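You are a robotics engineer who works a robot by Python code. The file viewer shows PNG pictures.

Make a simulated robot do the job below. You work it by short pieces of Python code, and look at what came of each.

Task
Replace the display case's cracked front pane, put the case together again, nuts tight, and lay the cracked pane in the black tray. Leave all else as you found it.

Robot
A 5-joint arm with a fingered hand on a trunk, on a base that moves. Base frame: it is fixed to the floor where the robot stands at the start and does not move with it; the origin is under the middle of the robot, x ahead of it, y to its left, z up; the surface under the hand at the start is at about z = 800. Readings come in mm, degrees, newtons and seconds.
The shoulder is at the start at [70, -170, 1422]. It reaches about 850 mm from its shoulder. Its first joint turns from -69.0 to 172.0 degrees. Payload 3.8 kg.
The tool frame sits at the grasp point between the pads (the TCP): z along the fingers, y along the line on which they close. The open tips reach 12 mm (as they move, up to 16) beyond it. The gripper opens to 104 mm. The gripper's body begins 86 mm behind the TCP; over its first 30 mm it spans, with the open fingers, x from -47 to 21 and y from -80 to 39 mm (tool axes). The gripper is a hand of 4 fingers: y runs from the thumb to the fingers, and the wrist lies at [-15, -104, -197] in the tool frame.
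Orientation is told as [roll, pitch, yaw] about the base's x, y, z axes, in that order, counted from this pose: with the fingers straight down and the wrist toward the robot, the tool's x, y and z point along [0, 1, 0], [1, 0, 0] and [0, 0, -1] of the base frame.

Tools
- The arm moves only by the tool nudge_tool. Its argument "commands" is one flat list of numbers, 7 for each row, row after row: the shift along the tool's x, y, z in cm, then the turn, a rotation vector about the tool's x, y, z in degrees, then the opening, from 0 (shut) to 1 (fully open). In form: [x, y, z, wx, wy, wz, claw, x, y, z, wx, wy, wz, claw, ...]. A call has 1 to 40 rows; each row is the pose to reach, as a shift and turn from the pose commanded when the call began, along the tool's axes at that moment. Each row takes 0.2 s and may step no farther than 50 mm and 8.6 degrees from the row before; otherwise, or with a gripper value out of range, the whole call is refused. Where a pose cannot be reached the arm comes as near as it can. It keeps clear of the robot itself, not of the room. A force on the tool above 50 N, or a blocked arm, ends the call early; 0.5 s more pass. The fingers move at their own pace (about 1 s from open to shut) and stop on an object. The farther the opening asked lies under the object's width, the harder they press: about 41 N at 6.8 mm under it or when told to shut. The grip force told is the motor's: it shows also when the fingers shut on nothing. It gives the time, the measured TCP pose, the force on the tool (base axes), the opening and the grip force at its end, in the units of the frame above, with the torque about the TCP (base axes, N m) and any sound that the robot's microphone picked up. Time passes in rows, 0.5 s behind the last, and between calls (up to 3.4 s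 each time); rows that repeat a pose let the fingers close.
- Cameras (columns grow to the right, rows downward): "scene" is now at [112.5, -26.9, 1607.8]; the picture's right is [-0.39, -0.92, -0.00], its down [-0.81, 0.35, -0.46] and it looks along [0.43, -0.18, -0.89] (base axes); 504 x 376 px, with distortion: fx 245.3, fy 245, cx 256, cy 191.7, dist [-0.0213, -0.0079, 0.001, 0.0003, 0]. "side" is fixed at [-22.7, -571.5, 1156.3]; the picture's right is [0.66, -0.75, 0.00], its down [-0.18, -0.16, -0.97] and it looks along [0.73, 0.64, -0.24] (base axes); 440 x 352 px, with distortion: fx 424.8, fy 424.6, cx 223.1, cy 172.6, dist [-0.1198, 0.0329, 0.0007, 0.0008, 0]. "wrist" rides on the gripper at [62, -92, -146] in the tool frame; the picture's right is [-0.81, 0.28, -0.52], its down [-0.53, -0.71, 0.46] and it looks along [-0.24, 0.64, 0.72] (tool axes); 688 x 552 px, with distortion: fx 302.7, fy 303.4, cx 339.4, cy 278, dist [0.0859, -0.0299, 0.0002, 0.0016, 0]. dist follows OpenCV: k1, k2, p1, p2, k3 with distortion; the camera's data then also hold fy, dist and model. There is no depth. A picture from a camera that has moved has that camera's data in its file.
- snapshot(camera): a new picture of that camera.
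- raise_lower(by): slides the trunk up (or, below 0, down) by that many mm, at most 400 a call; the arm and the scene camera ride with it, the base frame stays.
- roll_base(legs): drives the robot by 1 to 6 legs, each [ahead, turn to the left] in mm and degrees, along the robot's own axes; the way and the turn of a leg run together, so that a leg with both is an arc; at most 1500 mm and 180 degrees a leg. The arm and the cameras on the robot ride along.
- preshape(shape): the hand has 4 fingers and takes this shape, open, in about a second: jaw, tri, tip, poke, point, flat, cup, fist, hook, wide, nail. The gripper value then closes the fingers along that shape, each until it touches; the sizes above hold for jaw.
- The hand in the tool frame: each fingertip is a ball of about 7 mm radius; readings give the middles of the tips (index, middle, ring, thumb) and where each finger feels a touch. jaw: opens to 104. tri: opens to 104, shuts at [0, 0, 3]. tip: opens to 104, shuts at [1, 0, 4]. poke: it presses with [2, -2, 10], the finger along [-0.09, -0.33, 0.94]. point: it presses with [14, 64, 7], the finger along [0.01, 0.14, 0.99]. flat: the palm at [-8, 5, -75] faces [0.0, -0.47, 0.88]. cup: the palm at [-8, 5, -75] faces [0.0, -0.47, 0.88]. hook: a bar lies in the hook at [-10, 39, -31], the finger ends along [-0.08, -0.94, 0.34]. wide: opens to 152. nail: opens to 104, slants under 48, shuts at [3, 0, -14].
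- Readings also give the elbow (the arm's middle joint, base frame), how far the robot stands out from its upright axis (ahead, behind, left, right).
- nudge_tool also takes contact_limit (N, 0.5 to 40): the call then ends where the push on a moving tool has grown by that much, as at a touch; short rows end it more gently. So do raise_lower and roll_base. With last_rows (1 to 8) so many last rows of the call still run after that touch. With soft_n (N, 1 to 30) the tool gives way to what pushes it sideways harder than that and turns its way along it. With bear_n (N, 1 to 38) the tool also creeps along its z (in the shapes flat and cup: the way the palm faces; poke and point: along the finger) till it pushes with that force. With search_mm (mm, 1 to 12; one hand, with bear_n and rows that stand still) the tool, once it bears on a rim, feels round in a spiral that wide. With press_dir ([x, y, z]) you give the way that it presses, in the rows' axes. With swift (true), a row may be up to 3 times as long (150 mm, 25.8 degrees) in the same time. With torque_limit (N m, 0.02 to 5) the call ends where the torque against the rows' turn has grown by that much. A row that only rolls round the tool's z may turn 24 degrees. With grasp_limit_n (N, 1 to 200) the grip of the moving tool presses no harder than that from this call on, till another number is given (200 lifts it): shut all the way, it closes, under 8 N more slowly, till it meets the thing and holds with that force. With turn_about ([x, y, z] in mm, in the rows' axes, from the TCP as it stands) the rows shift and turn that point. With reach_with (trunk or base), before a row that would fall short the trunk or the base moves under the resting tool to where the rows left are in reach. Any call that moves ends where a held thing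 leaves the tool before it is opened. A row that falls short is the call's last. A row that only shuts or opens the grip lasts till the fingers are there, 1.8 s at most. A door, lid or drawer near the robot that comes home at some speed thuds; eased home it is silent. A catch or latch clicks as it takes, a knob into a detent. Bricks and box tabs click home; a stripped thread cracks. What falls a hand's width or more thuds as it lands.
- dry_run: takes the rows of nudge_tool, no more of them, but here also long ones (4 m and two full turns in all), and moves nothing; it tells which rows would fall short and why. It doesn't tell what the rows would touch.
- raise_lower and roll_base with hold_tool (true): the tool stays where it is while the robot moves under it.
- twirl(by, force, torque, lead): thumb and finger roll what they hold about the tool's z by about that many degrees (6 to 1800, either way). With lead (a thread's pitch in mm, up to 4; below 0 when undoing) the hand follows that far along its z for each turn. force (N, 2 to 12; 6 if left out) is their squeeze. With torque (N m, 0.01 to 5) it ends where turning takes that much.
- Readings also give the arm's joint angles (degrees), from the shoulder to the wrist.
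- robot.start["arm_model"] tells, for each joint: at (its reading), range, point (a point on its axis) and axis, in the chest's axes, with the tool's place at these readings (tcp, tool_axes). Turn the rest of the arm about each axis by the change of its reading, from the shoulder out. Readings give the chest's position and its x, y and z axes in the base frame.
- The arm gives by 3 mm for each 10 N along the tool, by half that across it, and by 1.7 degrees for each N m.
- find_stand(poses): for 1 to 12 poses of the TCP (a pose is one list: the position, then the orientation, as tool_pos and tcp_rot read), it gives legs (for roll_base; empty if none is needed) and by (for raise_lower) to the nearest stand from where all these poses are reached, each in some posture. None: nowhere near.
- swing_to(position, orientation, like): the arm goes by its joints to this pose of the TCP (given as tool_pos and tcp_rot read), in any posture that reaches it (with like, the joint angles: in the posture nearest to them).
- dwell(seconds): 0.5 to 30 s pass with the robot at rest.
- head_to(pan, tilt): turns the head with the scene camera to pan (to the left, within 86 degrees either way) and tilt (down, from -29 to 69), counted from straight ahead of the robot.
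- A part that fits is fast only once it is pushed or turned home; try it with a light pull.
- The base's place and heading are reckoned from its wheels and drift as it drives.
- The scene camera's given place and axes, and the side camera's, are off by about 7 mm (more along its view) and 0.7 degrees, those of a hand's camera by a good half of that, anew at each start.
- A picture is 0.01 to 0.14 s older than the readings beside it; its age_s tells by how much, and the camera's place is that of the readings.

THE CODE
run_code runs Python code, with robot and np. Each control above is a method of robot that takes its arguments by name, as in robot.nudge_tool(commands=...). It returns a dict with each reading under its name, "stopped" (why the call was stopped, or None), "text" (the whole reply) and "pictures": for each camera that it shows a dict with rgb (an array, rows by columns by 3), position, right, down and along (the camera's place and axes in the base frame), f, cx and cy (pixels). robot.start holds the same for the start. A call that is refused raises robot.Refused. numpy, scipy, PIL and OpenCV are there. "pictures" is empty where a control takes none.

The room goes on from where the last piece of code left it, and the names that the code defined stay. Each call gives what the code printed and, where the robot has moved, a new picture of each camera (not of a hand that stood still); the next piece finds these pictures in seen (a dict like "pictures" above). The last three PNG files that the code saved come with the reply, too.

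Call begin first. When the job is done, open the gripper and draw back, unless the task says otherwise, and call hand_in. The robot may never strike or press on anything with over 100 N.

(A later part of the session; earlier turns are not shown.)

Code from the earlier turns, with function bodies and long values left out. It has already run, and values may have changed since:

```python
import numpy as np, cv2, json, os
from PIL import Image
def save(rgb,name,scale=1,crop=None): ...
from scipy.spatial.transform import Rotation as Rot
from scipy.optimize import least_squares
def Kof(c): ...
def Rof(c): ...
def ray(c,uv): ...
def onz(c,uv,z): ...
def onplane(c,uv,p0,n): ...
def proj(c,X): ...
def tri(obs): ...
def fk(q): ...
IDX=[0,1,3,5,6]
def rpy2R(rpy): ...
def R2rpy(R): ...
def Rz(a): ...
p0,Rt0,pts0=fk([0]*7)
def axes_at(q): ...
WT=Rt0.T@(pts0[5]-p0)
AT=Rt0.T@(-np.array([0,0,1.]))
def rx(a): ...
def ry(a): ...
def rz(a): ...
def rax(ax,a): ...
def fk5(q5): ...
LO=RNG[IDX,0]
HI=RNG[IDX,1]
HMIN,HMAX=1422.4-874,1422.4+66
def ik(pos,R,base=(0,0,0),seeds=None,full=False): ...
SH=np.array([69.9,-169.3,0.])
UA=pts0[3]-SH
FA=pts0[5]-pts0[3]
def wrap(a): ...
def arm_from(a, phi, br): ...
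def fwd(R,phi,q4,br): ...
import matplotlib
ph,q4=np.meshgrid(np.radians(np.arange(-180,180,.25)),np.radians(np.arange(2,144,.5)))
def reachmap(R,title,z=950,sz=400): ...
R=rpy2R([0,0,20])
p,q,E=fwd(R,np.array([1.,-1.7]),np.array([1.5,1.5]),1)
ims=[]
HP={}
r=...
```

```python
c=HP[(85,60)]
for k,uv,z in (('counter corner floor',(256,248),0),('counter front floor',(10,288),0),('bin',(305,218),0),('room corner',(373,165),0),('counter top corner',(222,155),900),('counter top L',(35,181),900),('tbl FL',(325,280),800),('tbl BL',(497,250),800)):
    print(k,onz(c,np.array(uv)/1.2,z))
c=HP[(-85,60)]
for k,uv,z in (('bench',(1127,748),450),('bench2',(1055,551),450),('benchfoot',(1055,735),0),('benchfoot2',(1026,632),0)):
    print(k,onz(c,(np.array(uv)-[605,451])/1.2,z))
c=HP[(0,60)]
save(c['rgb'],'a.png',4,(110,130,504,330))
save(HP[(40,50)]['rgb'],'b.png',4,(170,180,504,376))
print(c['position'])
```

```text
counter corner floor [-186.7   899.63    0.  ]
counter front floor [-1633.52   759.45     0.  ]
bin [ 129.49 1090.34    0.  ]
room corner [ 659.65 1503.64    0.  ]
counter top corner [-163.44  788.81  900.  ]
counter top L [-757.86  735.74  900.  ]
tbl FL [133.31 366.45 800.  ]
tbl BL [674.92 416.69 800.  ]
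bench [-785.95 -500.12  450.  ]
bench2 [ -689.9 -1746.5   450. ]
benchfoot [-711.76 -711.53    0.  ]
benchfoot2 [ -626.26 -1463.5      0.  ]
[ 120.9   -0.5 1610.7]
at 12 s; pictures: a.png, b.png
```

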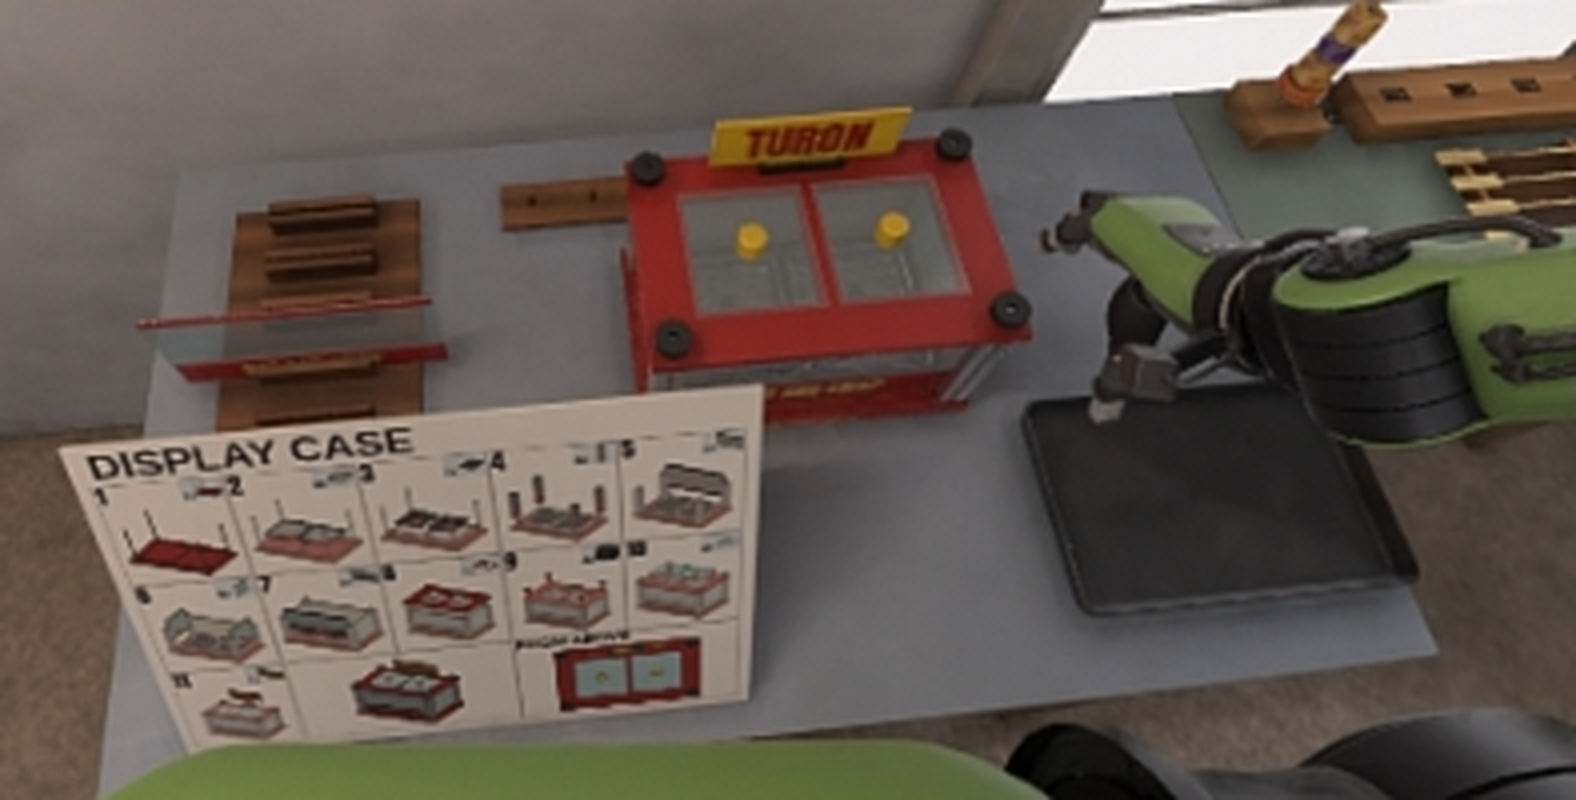

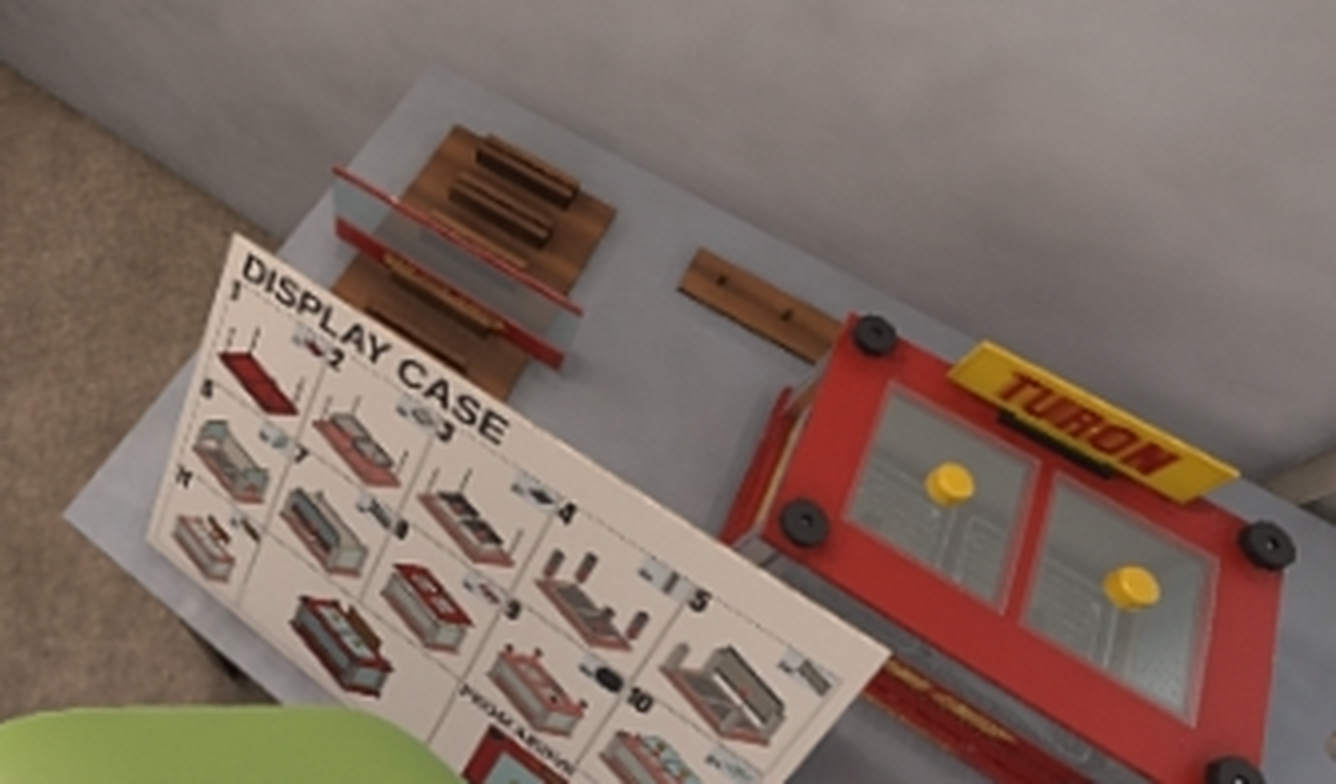

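```python
last=r
def pose(r=None):
    r=r or last
    return np.array(r['tool_pos'],float),rpy2R(r['tcp_rot'])
def rows_to(p0,R0_,p1,R1,claw,step=25,astep=5,nmin=1):
    d=R0_.T@(np.array(p1,float)-p0); w=Rot.from_matrix(R0_.T@R1).as_rotvec(degrees=True)
    n=max(nmin,int(np.ceil(max(np.linalg.norm(d)/step,np.linalg.norm(w)/astep))))
    return [[*(d*i/n/10),*(w*i/n),claw] for i in range(1,n+1)]
def flat(rows): return [float(x) for r_ in rows for x in r_]
p,R=pose()
for d in ([0,0,40],[0,0,-80],[150,0,0],[0,-200,0],[0,100,0],[-150,-100,0]):
    o=robot.dry_run(commands=flat(rows_to(p,R,p+d,R,1)))
    print(d,o['text'],'\n')
print(o.keys())
print(robot.find_stand(poses=[[470,240,950,0,0,5]])['text'])
print(robot.find_stand(poses=[[496,-181,960,0,0,95]])['text'])
print(robot.find_stand(poses=[[434,-310,975,0,0,5],[580,-298,975,0,0,5],[412,-64,975,0,0,5],[560,-53,975,0,0,5]])['text'])
```

```text
[0, 0, 40] would fall short: row 1, 2 (row 1: the arm can't take that pose from this posture; short by 20.0 mm and 0.0 degrees; no clear posture reaches the last pose from here; with reach_with the robot looks for a place from which the rows are in reach)
fingertips at the last pose, as now bent (base frame): [[446.0, -307.0, 1095.0], [447.0, -324.0, 1094.0], [447.0, -341.0, 1098.0], [329.0, -313.0, 1096.0]] 

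[0, 0, -80] would fall short: row 1, 2, 3, 4 (row 1: the arm can't take that pose from this posture; short by 19.0 mm and 0.0 degrees; no clear posture reaches the last pose from here; it does with the tool turned by [-21.0, 21.0, 0.0] degrees about the base axes; with reach_with the robot looks for a place from which the rows are in reach)
fingertips at the last pose, as now bent (base frame): [[446.0, -307.0, 975.0], [447.0, -324.0, 974.0], [447.0, -341.0, 978.0], [329.0, -313.0, 976.0]] 

[150, 0, 0] would fall short: row 1, 2, 3, 4, 5, 6 (row 1: the arm can't take that pose from this posture; short by 19.0 mm and 0.0 degrees; the last pose is in reach with the trunk moved by -50.0 mm; with reach_with the robot looks for a place from which the rows are in reach)
fingertips at the last pose, as now bent (base frame): [[596.0, -307.0, 1055.0], [597.0, -324.0, 1054.0], [597.0, -341.0, 1058.0], [479.0, -313.0, 1056.0]] 

[0, -200, 0] would fall short: row 1, 2, 3, 4, 5, 6, 7, 8, 9 (row 1: the arm can't take that pose from this posture; short by 20.0 mm and 0.0 degrees; no clear posture reaches the last pose from here; it does with the tool turned by [30.0, 0.0, 0.0] degrees about the base axes; with reach_with the robot looks for a place from which the rows are in reach)
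fingertips at the last pose, as now bent (base frame): [[446.0, -507.0, 1056.0], [447.0, -524.0, 1055.0], [447.0, -541.0, 1059.0], [329.0, -513.0, 1057.0]] 

[0, 100, 0] would fall short: row 1, 2, 3, 4 (row 1: the arm can't take that pose from this posture; short by 23.0 mm and 0.0 degrees; no clear posture reaches the last pose from here; with reach_with the robot looks for a place from which the rows are in reach)
fingertips at the last pose, as now bent (base frame): [[446.0, -207.0, 1055.0], [447.0, -224.0, 1054.0], [447.0, -241.0, 1058.0], [329.0, -213.0, 1056.0]] 

[-150, -100, 0] would fall short: row 1, 2, 3, 4, 5, 6, 7, 8 (row 1: the arm can't take that pose from this posture; short by 20.0 mm and 0.0 degrees; no clear posture reaches the last pose from here; with reach_with the robot looks for a place from which the rows are in reach)
fingertips at the last pose, as now bent (base frame): [[296.0, -407.0, 1055.0], [297.0, -424.0, 1054.0], [297.0, -441.0, 1058.0], [179.0, -413.0, 1056.0]] 

dict_keys(['stopped', 'text', 'would fall short', 'fingertips at the last pose, as now bent (base frame)', 'pictures'])
legs: [[0.0, -63.4], [-335.4, 0.0], [0.0, 78.4]]
by: 0.0
legs: [[75.0, 0.0], [0.0, 30.0]]
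by: 0.0
legs: None
by: None
at 12 s; pictures: scene, wrist, side
```

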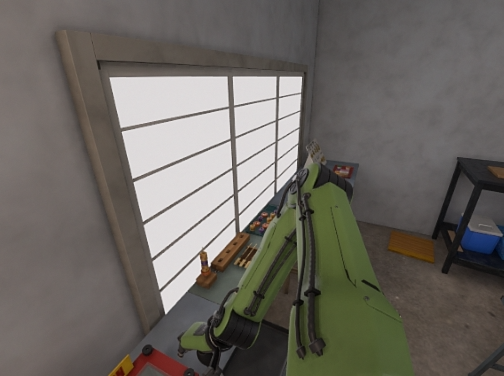

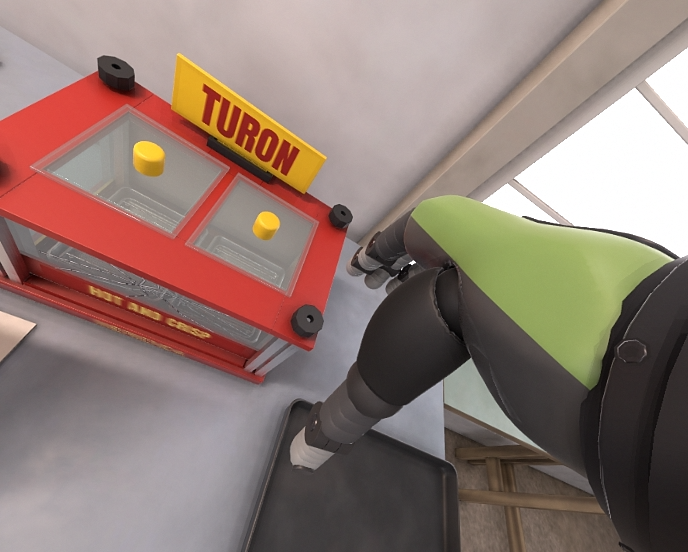

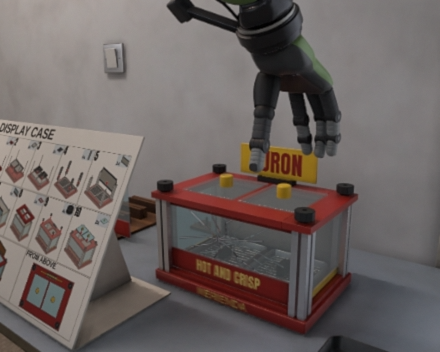

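```python
def brief(r):
    print('t',r['time_s'],'pos',r['tool_pos'],'rot',r['tcp_rot'],'F',r['contact_force'],'w',r['width'],'g',r['grasp_force'],'q',[r['joint angles'][i] for i in IDX],'h',r['chest position'][2],'base',r['robot x, y, heading'],'STOP' if r['stopped'] else '',r['stopped'] or '')
r=robot.head_to(pan=-23,tilt=60)
p,R=pose(r)
r=robot.nudge_tool(commands=flat(rows_to(p,R,p+[0,0,20],R,1,step=5))); print(r['text']); last=r
p,R=pose(r)
r=robot.nudge_tool(commands=flat(rows_to(p,R,p+[0,-40,0],R,1,step=5))); brief(r); last=r
p,R=pose(r)
r=robot.nudge_tool(commands=flat(rows_to(p,R,p+[40,0,0],R,1,step=5))); brief(r); last=r
```

```text
time_s: 13.4
tool_pos: [387.4, -312.9, 1059.2]
tcp_rot: [0.1, 0.0, 0.0]
contact_force: [0.2, -0.6, 0.6]
moment: [0.0, 0.0, 0.01]
width: 103.5
grasp_force: 0.0
shape: jaw
fingertips: [[6.5, 58.2, 3.2], [-10.8, 58.5, 4.4], [-27.7, 59.2, 0.2], [0.2, -59.0, 2.5]]
joint angles: [-53.0, 114.1, 0.0, 131.7, 0.0, -41.7, 114.1]
elbow: [198.0, -479.3, 1483.0]
out of reach, approached as far as the arm can: row 1 (row 1: the arm can't take that pose from this posture; short by 4.0 mm and 0.0 degrees)
joints allow a turn about the tool's z of: [10.0, 0.0]
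trunk travel left (down, up): [-874.0, 66.0]
robot x, y, heading: [-0.1, 0.9, 0.0]
stands out: [464.0, 272.0, 309.0, 559.0]
chest position: [0.2, -0.5, 1422.4]
chest axes: [[1.0, 0.0, 0.0], [0.0, 1.0, 0.0003], [0.0, -0.0003, 1.0]]
head pan, tilt: [-23.0, 59.9]
t 14.0 pos [388.3, -317.0, 1058.0] rot [-0.2, -0.4, -0.1] F [-0.1, -0.3, 0.0] w 103.5 g 0.0 q [-52.6, 112.8, 131.2, -41.3, 112.7] h 1422.4 base [-0.1, 0.9, 0.0]  
t 15.1 pos [395.9, -318.8, 1059.8] rot [-0.1, -0.2, 0.0] F [-0.8, 0.6, -0.7] w 103.5 g 0.0 q [-52.9, 115.2, 129.9, -40.1, 115.1] h 1422.4 base [-0.1, 0.9, 0.0]
at 15 s; pictures: scene, wrist, side
```

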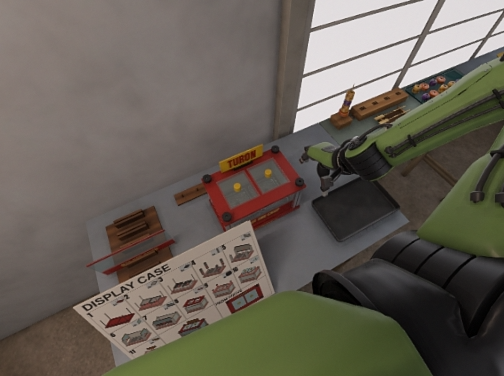

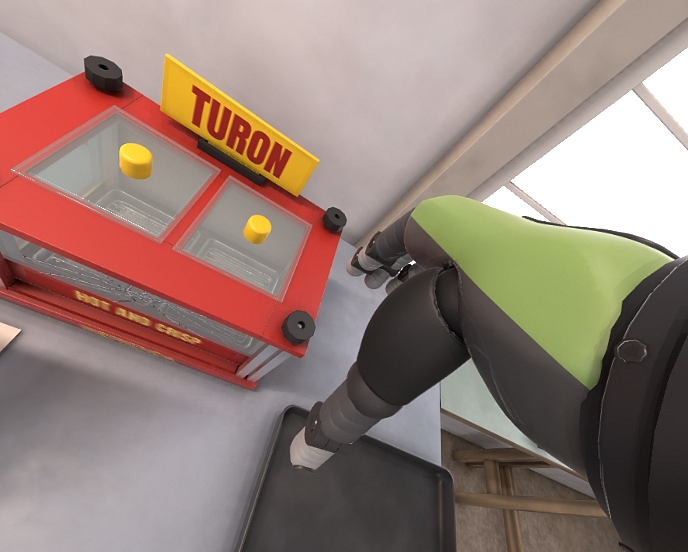

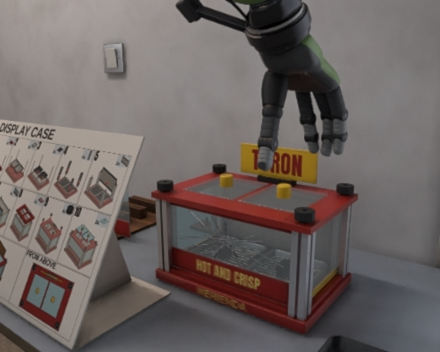

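```python
LOG=[]
def upd(r,show=True):
    global last
    last=r; LOG.append({k:r[k] for k in ('joint angles','tool_pos','tcp_rot','chest position','chest axes','robot x, y, heading','contact_force')})
    if show: brief(r)
    for k,v in r.items():
        if k not in STDK: print('   >>',k,':',v)
    return r
STDK=set(robot.start.keys())|{'pictures','text'}
last=r
def Q(r=None): r=r or last; return np.array(r['joint angles'])[IDX]
def chest(r=None):
    r=r or last; A=np.array(r['chest axes']).T; u,_,vt=np.linalg.svd(A); return np.array(r['chest position']),u@vt
def fkw(q,r=None):
    c,A=chest(r); p,R,_=fk5(q); return c+A@p,A@R
def moderr(r=None):
    p,R=pose(r); pm,Rm=fkw(Q(r),r); return p-pm,Rot.from_matrix(R@Rm.T).as_rotvec(degrees=True)
print(moderr())
def jrows(q0,q1,claw,step=25,astep=5):
    n=1
    while True:
        ps=[fk5(q0+(q1-q0)*i/n)[:2] for i in range(n+1)]
        if all(np.linalg.norm(b[0]-a[0])<=step and np.degrees(Rot.from_matrix(a[1].T@b[1]).magnitude())<=astep for a,b in zip(ps,ps[1:])): break
        n+=1
    pa,Ra=ps[0]
    return [[*(Ra.T@(p-pa)/10),*Rot.from_matrix(Ra.T@R).as_rotvec(degrees=True),claw] for p,R in ps[1:]],ps
qt=np.array([-62,90,80,60,90.])
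rows,ps=jrows(Q(),qt,1,30,6)
c,A=chest()
print(len(rows)); print(np.array([c+A@p for p,_ in ps]))
print(robot.dry_run(commands=flat(rows))['text'])
```

```text
(array([-0.99, -0.02,  0.15]), array([0.09, 0.  , 0.03]))
10
[[ 396.89 -318.78 1059.65]
 [ 391.59 -323.84 1042.79]
 [ 384.05 -329.93 1028.83]
 [ 374.23 -337.06 1017.82]
 [ 362.12 -345.17 1009.76]
 [ 347.71 -354.21 1004.65]
 [ 331.02 -364.08 1002.5 ]
 [ 312.08 -374.67 1003.27]
 [ 290.95 -385.85 1006.96]
 [ 267.71 -397.44 1013.52]
 [ 242.45 -409.28 1022.91]]
every row is in reach
fingertips at the last pose, as now bent (base frame): [[291.0, -376.0, 1026.0], [298.0, -386.0, 1014.0], [305.0, -399.0, 1005.0], [190.0, -435.0, 1019.0]]
at 15 s; pictures: scene, wrist, side
```

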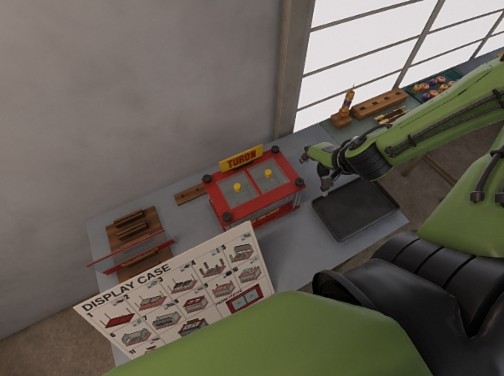

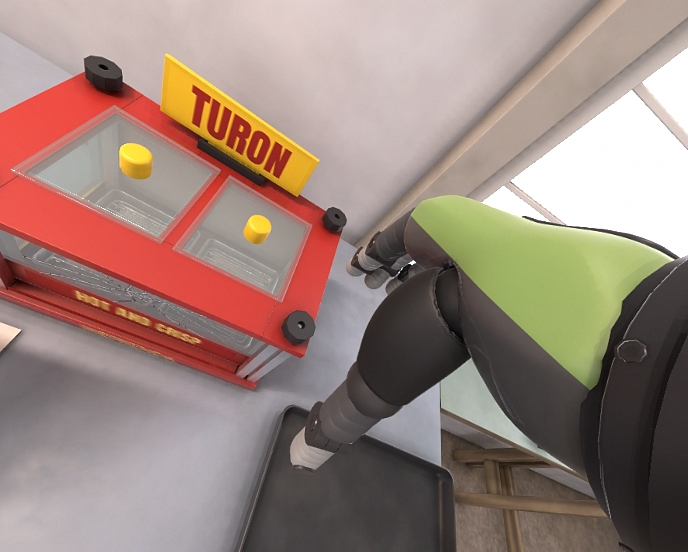

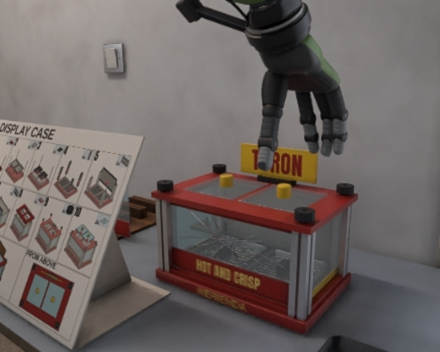

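```python
upd(robot.raise_lower(by=50))
def jmove(qt,claw,step=30,astep=6,**kw):
    rows,ps=jrows(Q(),np.array(qt,float),claw,step,astep)
    while len(rows)>38:
        q0=Q(); qm=q0+(np.array(qt)-q0)*30/len(rows)
        r=upd(robot.nudge_tool(commands=flat(jrows(q0,qm,claw,step,astep)[0]),**kw),False)
        if r['stopped']: brief(r); return r
        rows,ps=jrows(Q(),np.array(qt,float),claw,step,astep)
    return upd(robot.nudge_tool(commands=flat(rows),**kw))
r=jmove(qt,1); print(moderr())
```

```text
t 16.2 pos [396.3, -317.9, 1107.4] rot [-0.1, -0.3, 0.0] F [0.1, -0.3, -0.3] w 103.5 g 0.0 q [-52.7, 115.0, 130.3, -40.4, 115.0] h 1469.5 base [-0.1, 0.9, 0.0]  
t 18.8 pos [242.6, -411.1, 1071.9] rot [42.4, -1.7, 27.3] F [-0.8, 0.4, 0.7] w 103.6 g 0.0 q [-62.1, 90.0, 79.9, 59.9, 89.9] h 1472.6 base [-0.1, 0.9, 0.0]  
   >> joints allow a turn about the tool's z of : [0.0, 0.0]
(array([ 0.  , -0.99, -0.43]), array([-0.05,  0.05, -0.14]))
at 19 s; pictures: scene, wrist, side
```

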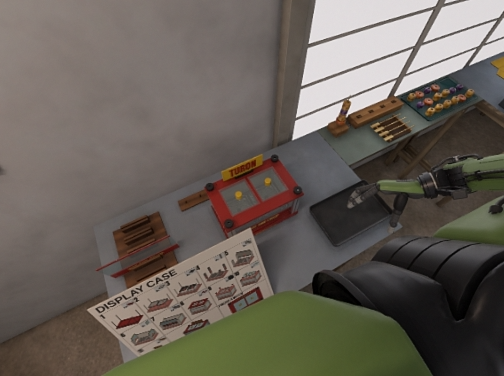

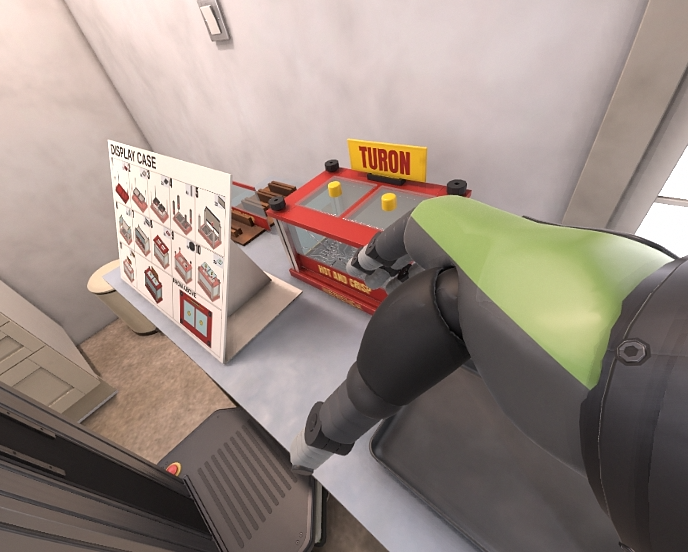

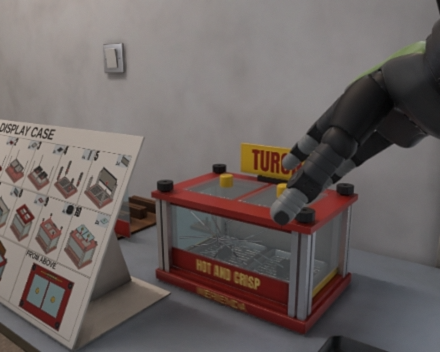

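```python
PIC={}
def keep(name,r=None):
    r=r or last
    pc=r['pictures']
    if 'wrist' not in pc:
        pc=dict(pc); pc['wrist']=robot.snapshot(camera='wrist')['pictures']['wrist']
    PIC[name]=dict(pc); PIC[name]['r']={k:v for k,v in r.items() if k!='pictures'}; return pc['wrist']
keep('w1')
r=jmove([-62,90,70,95,20],1); keep('w2')
r=jmove([-62,90,70,112,-60],1); keep('w3')
save(PIC['w2']['wrist']['rgb'],'a.png',1.5)
```

```text
t 21.8 pos [220.4, -428.6, 1132.2] rot [-11.0, -39.2, 91.8] F [-0.5, 0.7, 0.5] w 103.6 g 0.1 q [-62.0, 90.0, 70.0, 95.1, 20.1] h 1472.1 base [-0.1, 0.9, 0.0]  
   >> joints allow a turn about the tool's z of : [0.0, 0.0]
t 25.1 pos [236.4, -414.0, 1211.2] rot [-90.3, -2.7, 144.1] F [-0.8, -0.1, 1.1] w 103.6 g 0.0 q [-61.7, 90.0, 69.9, 112.3, -59.8] h 1472.1 base [-0.1, 0.9, 0.0]  
   >> joints allow a turn about the tool's z of : [0.0, 0.0]
at 25 s; pictures: scene, wrist, side, a.png
```

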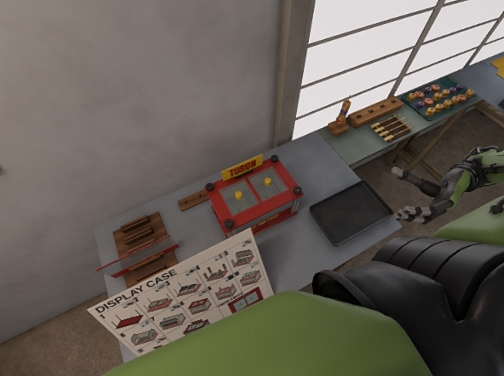

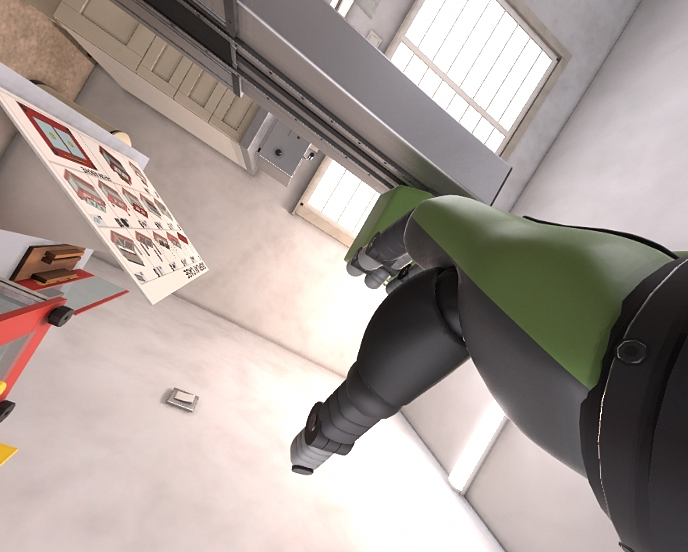

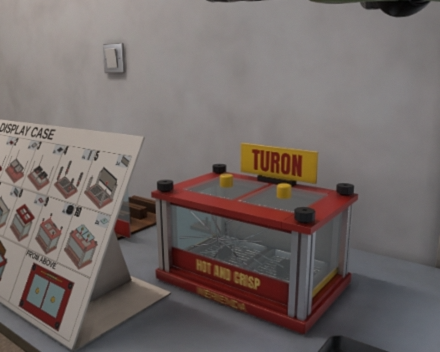

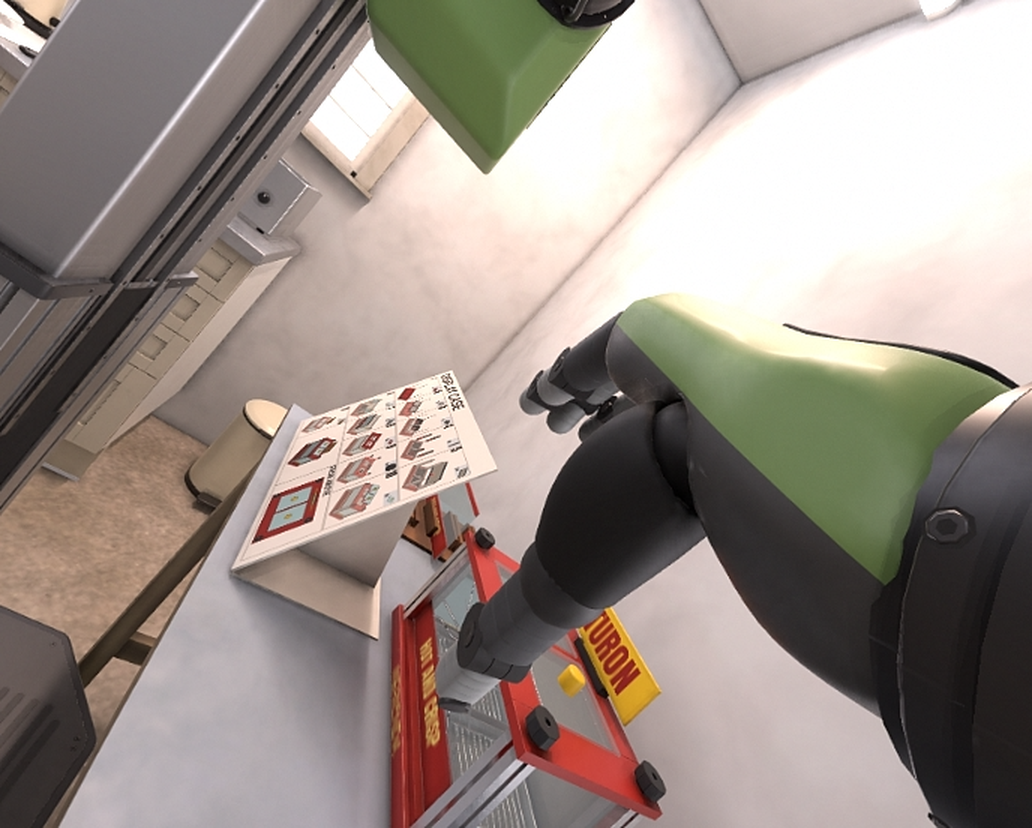

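```python
def camat(q):
    p,R=fkw(q); return p+R@[62,-92,-146],R@[-.24,.64,.72],p
for q in ([-62,50,50,20,20],[-62,60,40,55,20],[-62,70,25,85,20]): print(camat(np.array(q,float)))
rows,ps=jrows(Q(),np.array([-62,70,25,85,20.]),1,30,6); c,A=chest()
print(np.array([c+A@p for p,_ in ps]))
```

```text
(array([-168.79, -544.21, 1032.89]), array([ 0.4 , -0.42, -0.8 ]), array([-114.33, -648.54,  892.27]))
(array([-128.54, -619.79, 1098.19]), array([ 0.68, -0.06, -0.73]), array([ -14.57, -663.43,  961.34]))
(array([ -94.69, -693.95, 1196.64]), array([ 0.73,  0.21, -0.64]), array([  38.91, -687.58, 1071.2 ]))
[[ 236.63 -413.86 1211.91]
 [ 235.66 -425.4  1200.22]
 [ 233.95 -437.55 1188.84]
 [ 231.45 -450.25 1177.82]
 [ 228.13 -463.44 1167.2 ]
 [ 223.94 -477.04 1157.02]
 [ 218.87 -490.96 1147.31]
 [ 212.89 -505.15 1138.09]
 [ 205.99 -519.5  1129.41]
 [ 198.16 -533.94 1121.27]
 [ 189.41 -548.4  1113.7 ]
 [ 179.74 -562.79 1106.73]
 [ 169.17 -577.03 1100.35]
 [ 157.72 -591.05 1094.6 ]
 [ 145.43 -604.78 1089.46]
 [ 132.31 -618.15 1084.96]
 [ 118.42 -631.09 1081.09]
 [ 103.8  -643.55 1077.86]
 [  88.48 -655.47 1075.26]
 [  72.53 -666.81 1073.28]
 [  55.99 -677.52 1071.94]
 [  38.91 -687.58 1071.2 ]]
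at 25 s; pictures: none, as the robot has not moved
```

```python
print(proj(HP[(-85,60)],[-22.7,-571.5,1156.3]))
CT=np.array([62,-92,-146.])
w=PIC['w1']['wrist']; p,R=pose(PIC['w1']['r']); CT=R.T@(w['position']-p); CR=Rof(w)@R; print(CT,CR)
def look(campos,target,uv=(200,280),seed=None,wp=1.,r=None):
    dcam=np.array([(uv[0]-339.4)/302.7,(uv[1]-278)/303.4,1]);dcam/=np.linalg.norm(dcam)
    out=[]
    for s in ([seed] if seed is not None else [Q(),[-53,113,131,-41,113],[0,30,90,-60,0],[-30,45,90,-30,60],[-30,45,90,-30,-60],[20,10,90,-60,-90]]):
        def res(q):
            p,R=fkw(q,r); o=p+R@CT; d=R@CR.T@dcam; t=np.array(target)-o; t/=np.linalg.norm(t)
            return np.r_[wp*(o-campos),1000*(d-t)]
        z=least_squares(res,np.clip(s,LO+3.1,HI-3.1),bounds=(LO+3,HI-3)); out.append((round(z.cost,1),z.x))
    out.sort(key=lambda a:a[0]); return out
for cst,q in look([110,-450,1200],[100,0,200]): print(cst,q,camat(q))
```

```text
[[302.44 115.81]]
[  61.05  -91.13 -145.3 ] [[-0.81  0.28 -0.52]
 [-0.53 -0.71  0.46]
 [-0.24  0.64  0.73]]
16210.3 [-63.   129.39 128.33   2.5   29.24] (array([ 230.4 , -328.24, 1223.21]), array([ 0.18,  0.61, -0.76]), array([ 289.38, -236.54, 1075.78]))
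16210.3 [-63.   129.39 128.33   2.49  29.24] (array([ 230.39, -328.23, 1223.22]), array([ 0.18,  0.61, -0.76]), array([ 289.37, -236.53, 1075.78]))
37656.7 [ -44.06  -17.21  141.   -111.19  168.01] (array([ 154.5 , -190.36, 1146.51]), array([-0.29,  0.47, -0.82]), array([131.04, -85.6 , 997.85]))
37656.7 [ -44.06  -17.21  141.   -111.19  168.  ] (array([ 154.48, -190.36, 1146.5 ]), array([-0.29,  0.47, -0.82]), array([131.02, -85.6 , 997.84]))
37656.7 [ -44.06  -17.21  141.   -111.19  168.02] (array([ 154.49, -190.36, 1146.51]), array([-0.29,  0.47, -0.82]), array([131.05, -85.59, 997.85]))
38591.2 [ -39.66  -20.    141.   -112.   -169.  ] (array([ 146.58, -184.5 , 1157.06]), array([-0.12,  0.53, -0.83]), array([ 158.25,  -82.74, 1004.96]))
at 25 s; pictures: none, as the robot has not moved
```

```python
for uv in ((200,280),(340,130),(200,130),(170,420)):
  for cst,q in look([100,-600,1150],[50,0,200],uv=uv,wp=.4)[:3]: print(uv,cst,q,camat(q))
```

```text
(200, 280) 8038.0 [-63.   133.95 105.28  32.59  34.18] (array([ 317.72, -395.63, 1234.36]), array([ 0.06,  0.65, -0.75]), array([ 354.05, -296.38, 1084.52]))
(200, 280) 8038.0 [-63.   133.95 105.31  32.57  34.18] (array([ 317.65, -395.55, 1234.34]), array([ 0.06,  0.65, -0.75]), array([ 353.99, -296.3 , 1084.49]))
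(200, 280) 14140.1 [ -46.58  -17.88  141.   -111.85  161.03] (array([ 148.25, -184.64, 1141.17]), array([-0.36,  0.47, -0.8 ]), array([110.  , -77.3 , 997.51]))
(340, 130) 4149.4 [-63.    90.46  47.52  80.72 -78.46] (array([ 218.06, -755.79, 1203.92]), array([ 0.24,  0.79, -0.55]), array([ 285.65, -603.68, 1126.98]))
(340, 130) 7885.7 [-63.    27.01 135.86 -56.89 -94.8 ] (array([  19.07, -303.53, 1129.94]), array([ 0.44,  0.11, -0.88]), array([ 127.82, -298.54,  982.38]))
(340, 130) 7885.7 [-63.    27.01 135.86 -56.89 -94.8 ] (array([  19.07, -303.53, 1129.93]), array([ 0.44,  0.11, -0.88]), array([ 127.82, -298.55,  982.38]))
(200, 130) 2777.6 [-63.    99.5   60.25  69.31 -20.49] (array([ 237.53, -685.08, 1189.16]), array([ 0.36,  0.76, -0.54]), array([ 333.77, -560.39, 1095.28]))
(200, 130) 2777.6 [-63.    99.5   60.25  69.31 -20.49] (array([ 237.52, -685.1 , 1189.17]), array([ 0.36,  0.76, -0.54]), array([ 333.76, -560.4 , 1095.29]))
(200, 130) 11718.4 [-63.    27.43 135.76 -56.25 -42.21] (array([  -1.74, -239.1 , 1116.51]), array([ 0.53, -0.09, -0.83]), array([  99.75, -288.81,  972.1 ]))
(170, 420) 354.8 [-63.    81.33  56.2   68.5   85.59] (array([ 100.41, -593.95, 1211.65]), array([ 0.55,  0.34, -0.75]), array([ 178.61, -546.86, 1052.62]))
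(170, 420) 354.8 [-63.    81.33  56.2   68.5   85.59] (array([ 100.41, -593.95, 1211.65]), array([ 0.55,  0.34, -0.75]), array([ 178.61, -546.86, 1052.62]))
(170, 420) 354.8 [-63.    81.33  56.2   68.5   85.59] (array([ 100.41, -593.95, 1211.65]), array([ 0.55,  0.34, -0.75]), array([ 178.62, -546.86, 1052.62]))
at 25 s; pictures: none, as the robot has not moved
```

```python
r=jmove([-63,99.5,60,69,-20],1); keep('w4')
r=jmove([-63,81,50,72,70],1); keep('w5')
save(PIC['w4']['wrist']['rgb'],'a.png',2)
save(PIC['w5']['wrist']['rgb'],'b.png',2)
```

```text
t 27.9 pos [332.1, -561.2, 1091.1] rot [-36.9, 11.1, 112.8] F [0.1, 0.1, 0.0] w 103.6 g 0.1 q [-63.3, 99.4, 60.6, 68.1, -20.0] h 1472.1 base [-0.1, 0.9, 0.0]  
   >> joints allow a turn about the tool's z of : [0.0, 0.0]
t 32.1 pos [165.4, -586.7, 1059.9] rot [20.6, -2.8, 25.3] F [1.2, -0.3, 0.2] w 103.6 g 0.2 q [-63.0, 81.4, 49.3, 72.9, 70.4] h 1472.1 base [-0.1, 0.9, 0.0]  
   >> joints allow a turn about the tool's z of : [0.0, 0.0]
at 32 s; pictures: scene, wrist, side, a.png, b.png
```

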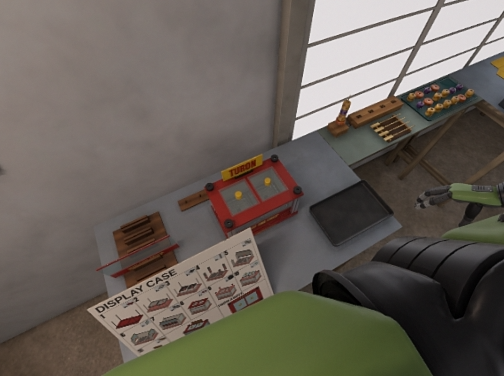

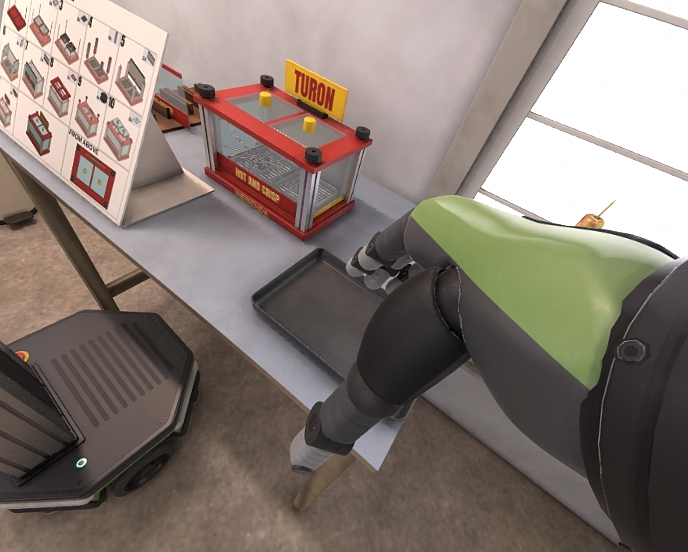

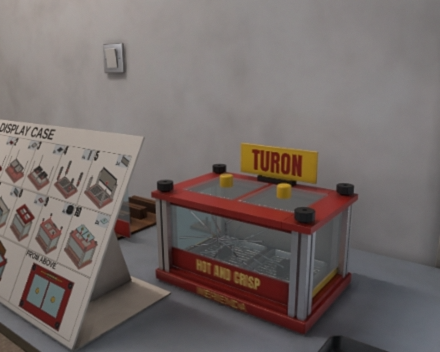

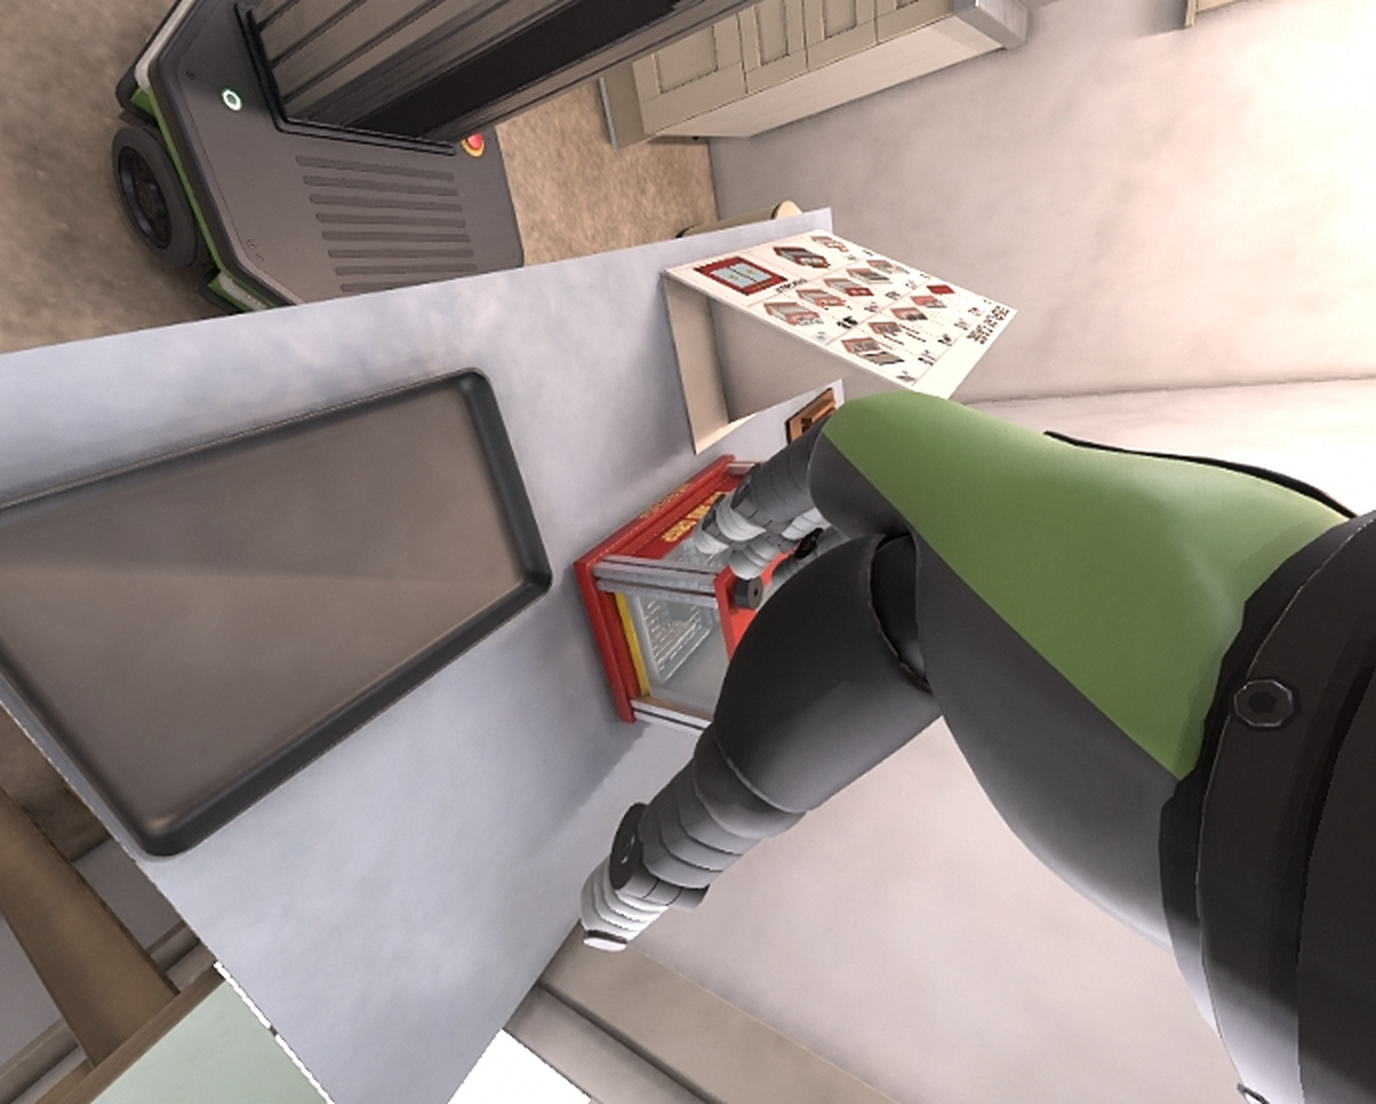

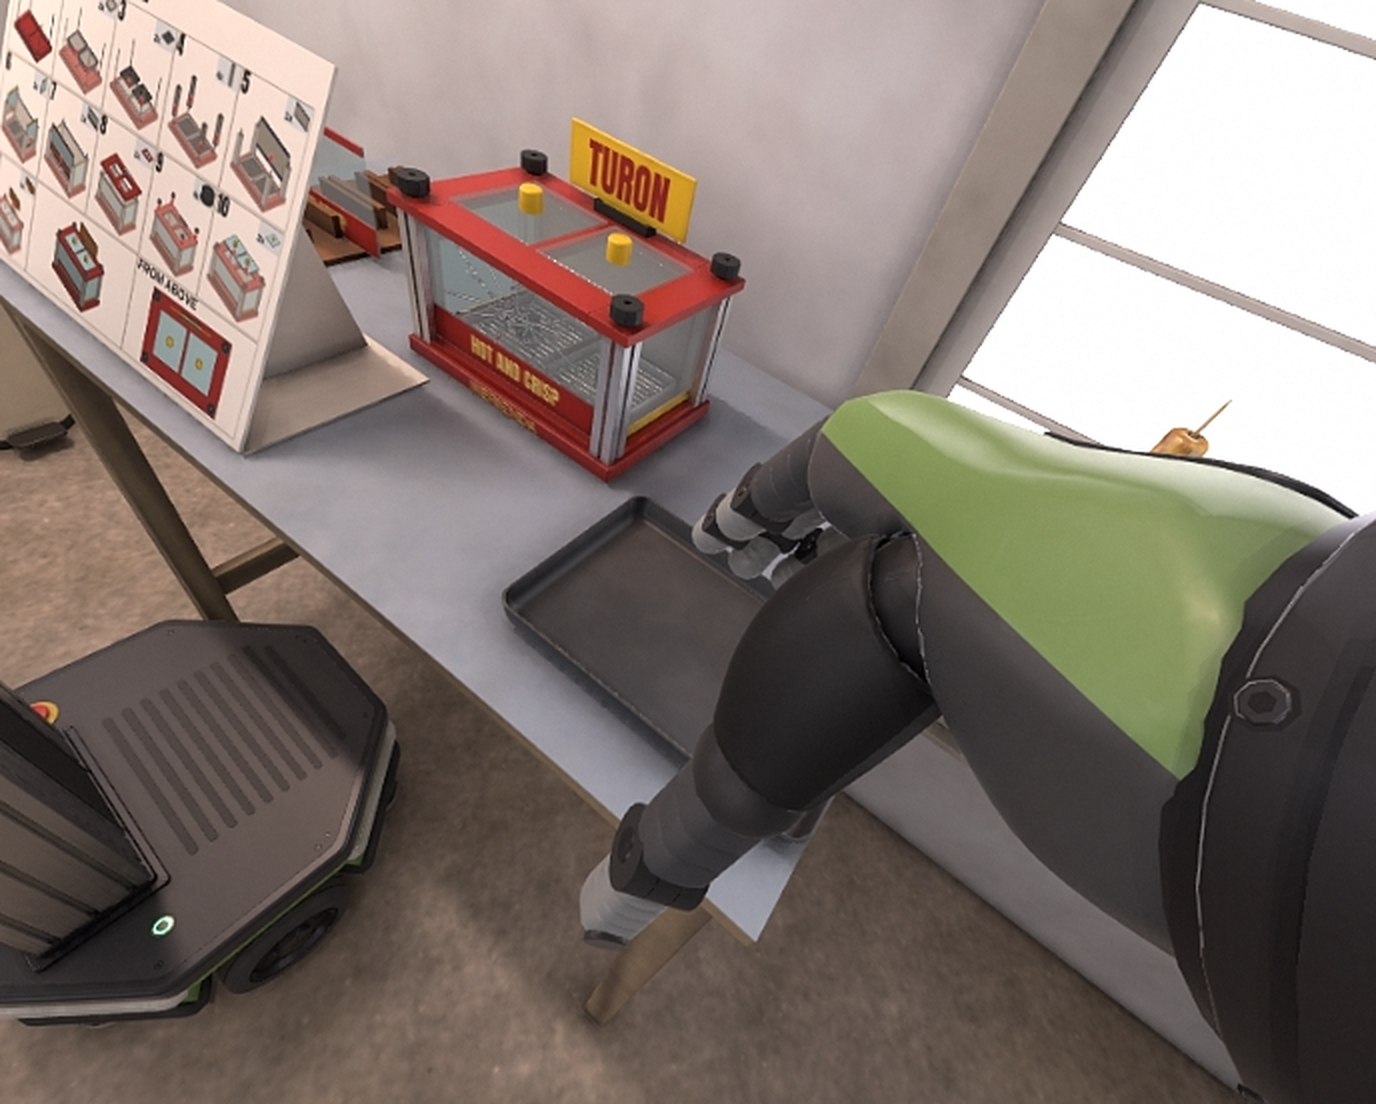

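```python
w4,w5,w2,w1=[PIC[k]['wrist'] for k in ('w4','w5','w2','w1')]
print('btn',tri([(w4,(232/2,99/2)),(w5,(163/2,925/2))]))
zb=tri([(w4,(232/2,99/2)),(w5,(163/2,925/2))])[0][2]
for uv in ((168,620),(314,627),(387,708),(335,862),(165,995),(160,882),(40,967)): print(uv,onz(w5,np.array(uv)/2,zb))
print('RFleg foot',onz(w5,(598/2,1022/2),0),onz(w5,(584/2,1005/2),0))
# left leg: two views -> line
def planeof(c,a,b):
    o,d1=ray(c,a);_,d2=ray(c,b);n=np.cross(d1,d2);return o,n/np.linalg.norm(n)
print('stretcher joint',tri([(w5,(222/2,580/2)),(w2,(118/1.5,647/1.5))]))
o,n=planeof(w2,(85/1.5,672/1.5),(225/1.5,515/1.5))
for uv in ((222,615),(150,500),(60,370)): print('legL',onplane(w5,np.array(uv)/2,o,n))
for uv in ((757,941),(245,500),(500,722)): print('edge',onz(w5,np.array(uv)/2,800))
print('tbl corner',onz(w4,(830/2,208/2),800))
print('sheet BR',tri([(w5,(243/2,455/2)),(w4,(664/2,270/2))]),'foot back',tri([(w5,(429/2,380/2)),(w4,(697/2,453/2))]))
print('sheet TL',tri([(w1,(108,140)),(w4,(1017/2,311/2)),(HP[(40,50)],(170+234/4,180+233/4))]))
print('chest corner',onplane(w2,(487/1.5,173/1.5),[0,110,0],[0,1,0]),onplane(w2,(515/1.5,70/1.5),[0,-110,0],[0,1,0]))
```

```text
btn (array([ -62.29, -199.41,  274.8 ]), array([6.36, 6.36]))
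(168, 620) [107.68 203.74 274.8 ]
(314, 627) [247.54  65.07 274.8 ]
(387, 708) [ 248.73 -132.13  274.8 ]
(335, 862) [  91.52 -276.21  274.8 ]
(165, 995) [ -90.73 -274.48  274.8 ]
(160, 882) [ -48.71 -158.    274.8 ]
(40, 967) [-160.63 -160.32  274.8 ]
RFleg foot [ 243.43 -652.58    0.  ] [ 242.8  -621.23    0.  ]
stretcher joint (array([203.71, 300.86, 203.99]), array([1.83, 1.83]))
legL [ 200.64  487.53 -104.52]
legL [196.01 505.74 239.5 ]
legL [201.64 702.25 391.06]
edge [ 221.01 -676.83  800.  ]
edge [ 173.95 -178.8   800.  ]
edge [ 196.76 -465.02  800.  ]
tbl corner [126.76 375.66 800.  ]
sheet BR (array([ 195.63, -140.36,  816.75]), array([5.78, 5.78])) foot back (array([ 380.58, -118.17,  813.81]), array([5.5, 5.5]))
sheet TL (array([ 305.84,  306.26, 1066.07]), array([7.55, 7.07, 0.89]))
chest corner [ 129.44  110.   1325.26] [  95.73 -110.   1351.99]
at 32 s; pictures: none, as the robot has not moved
```

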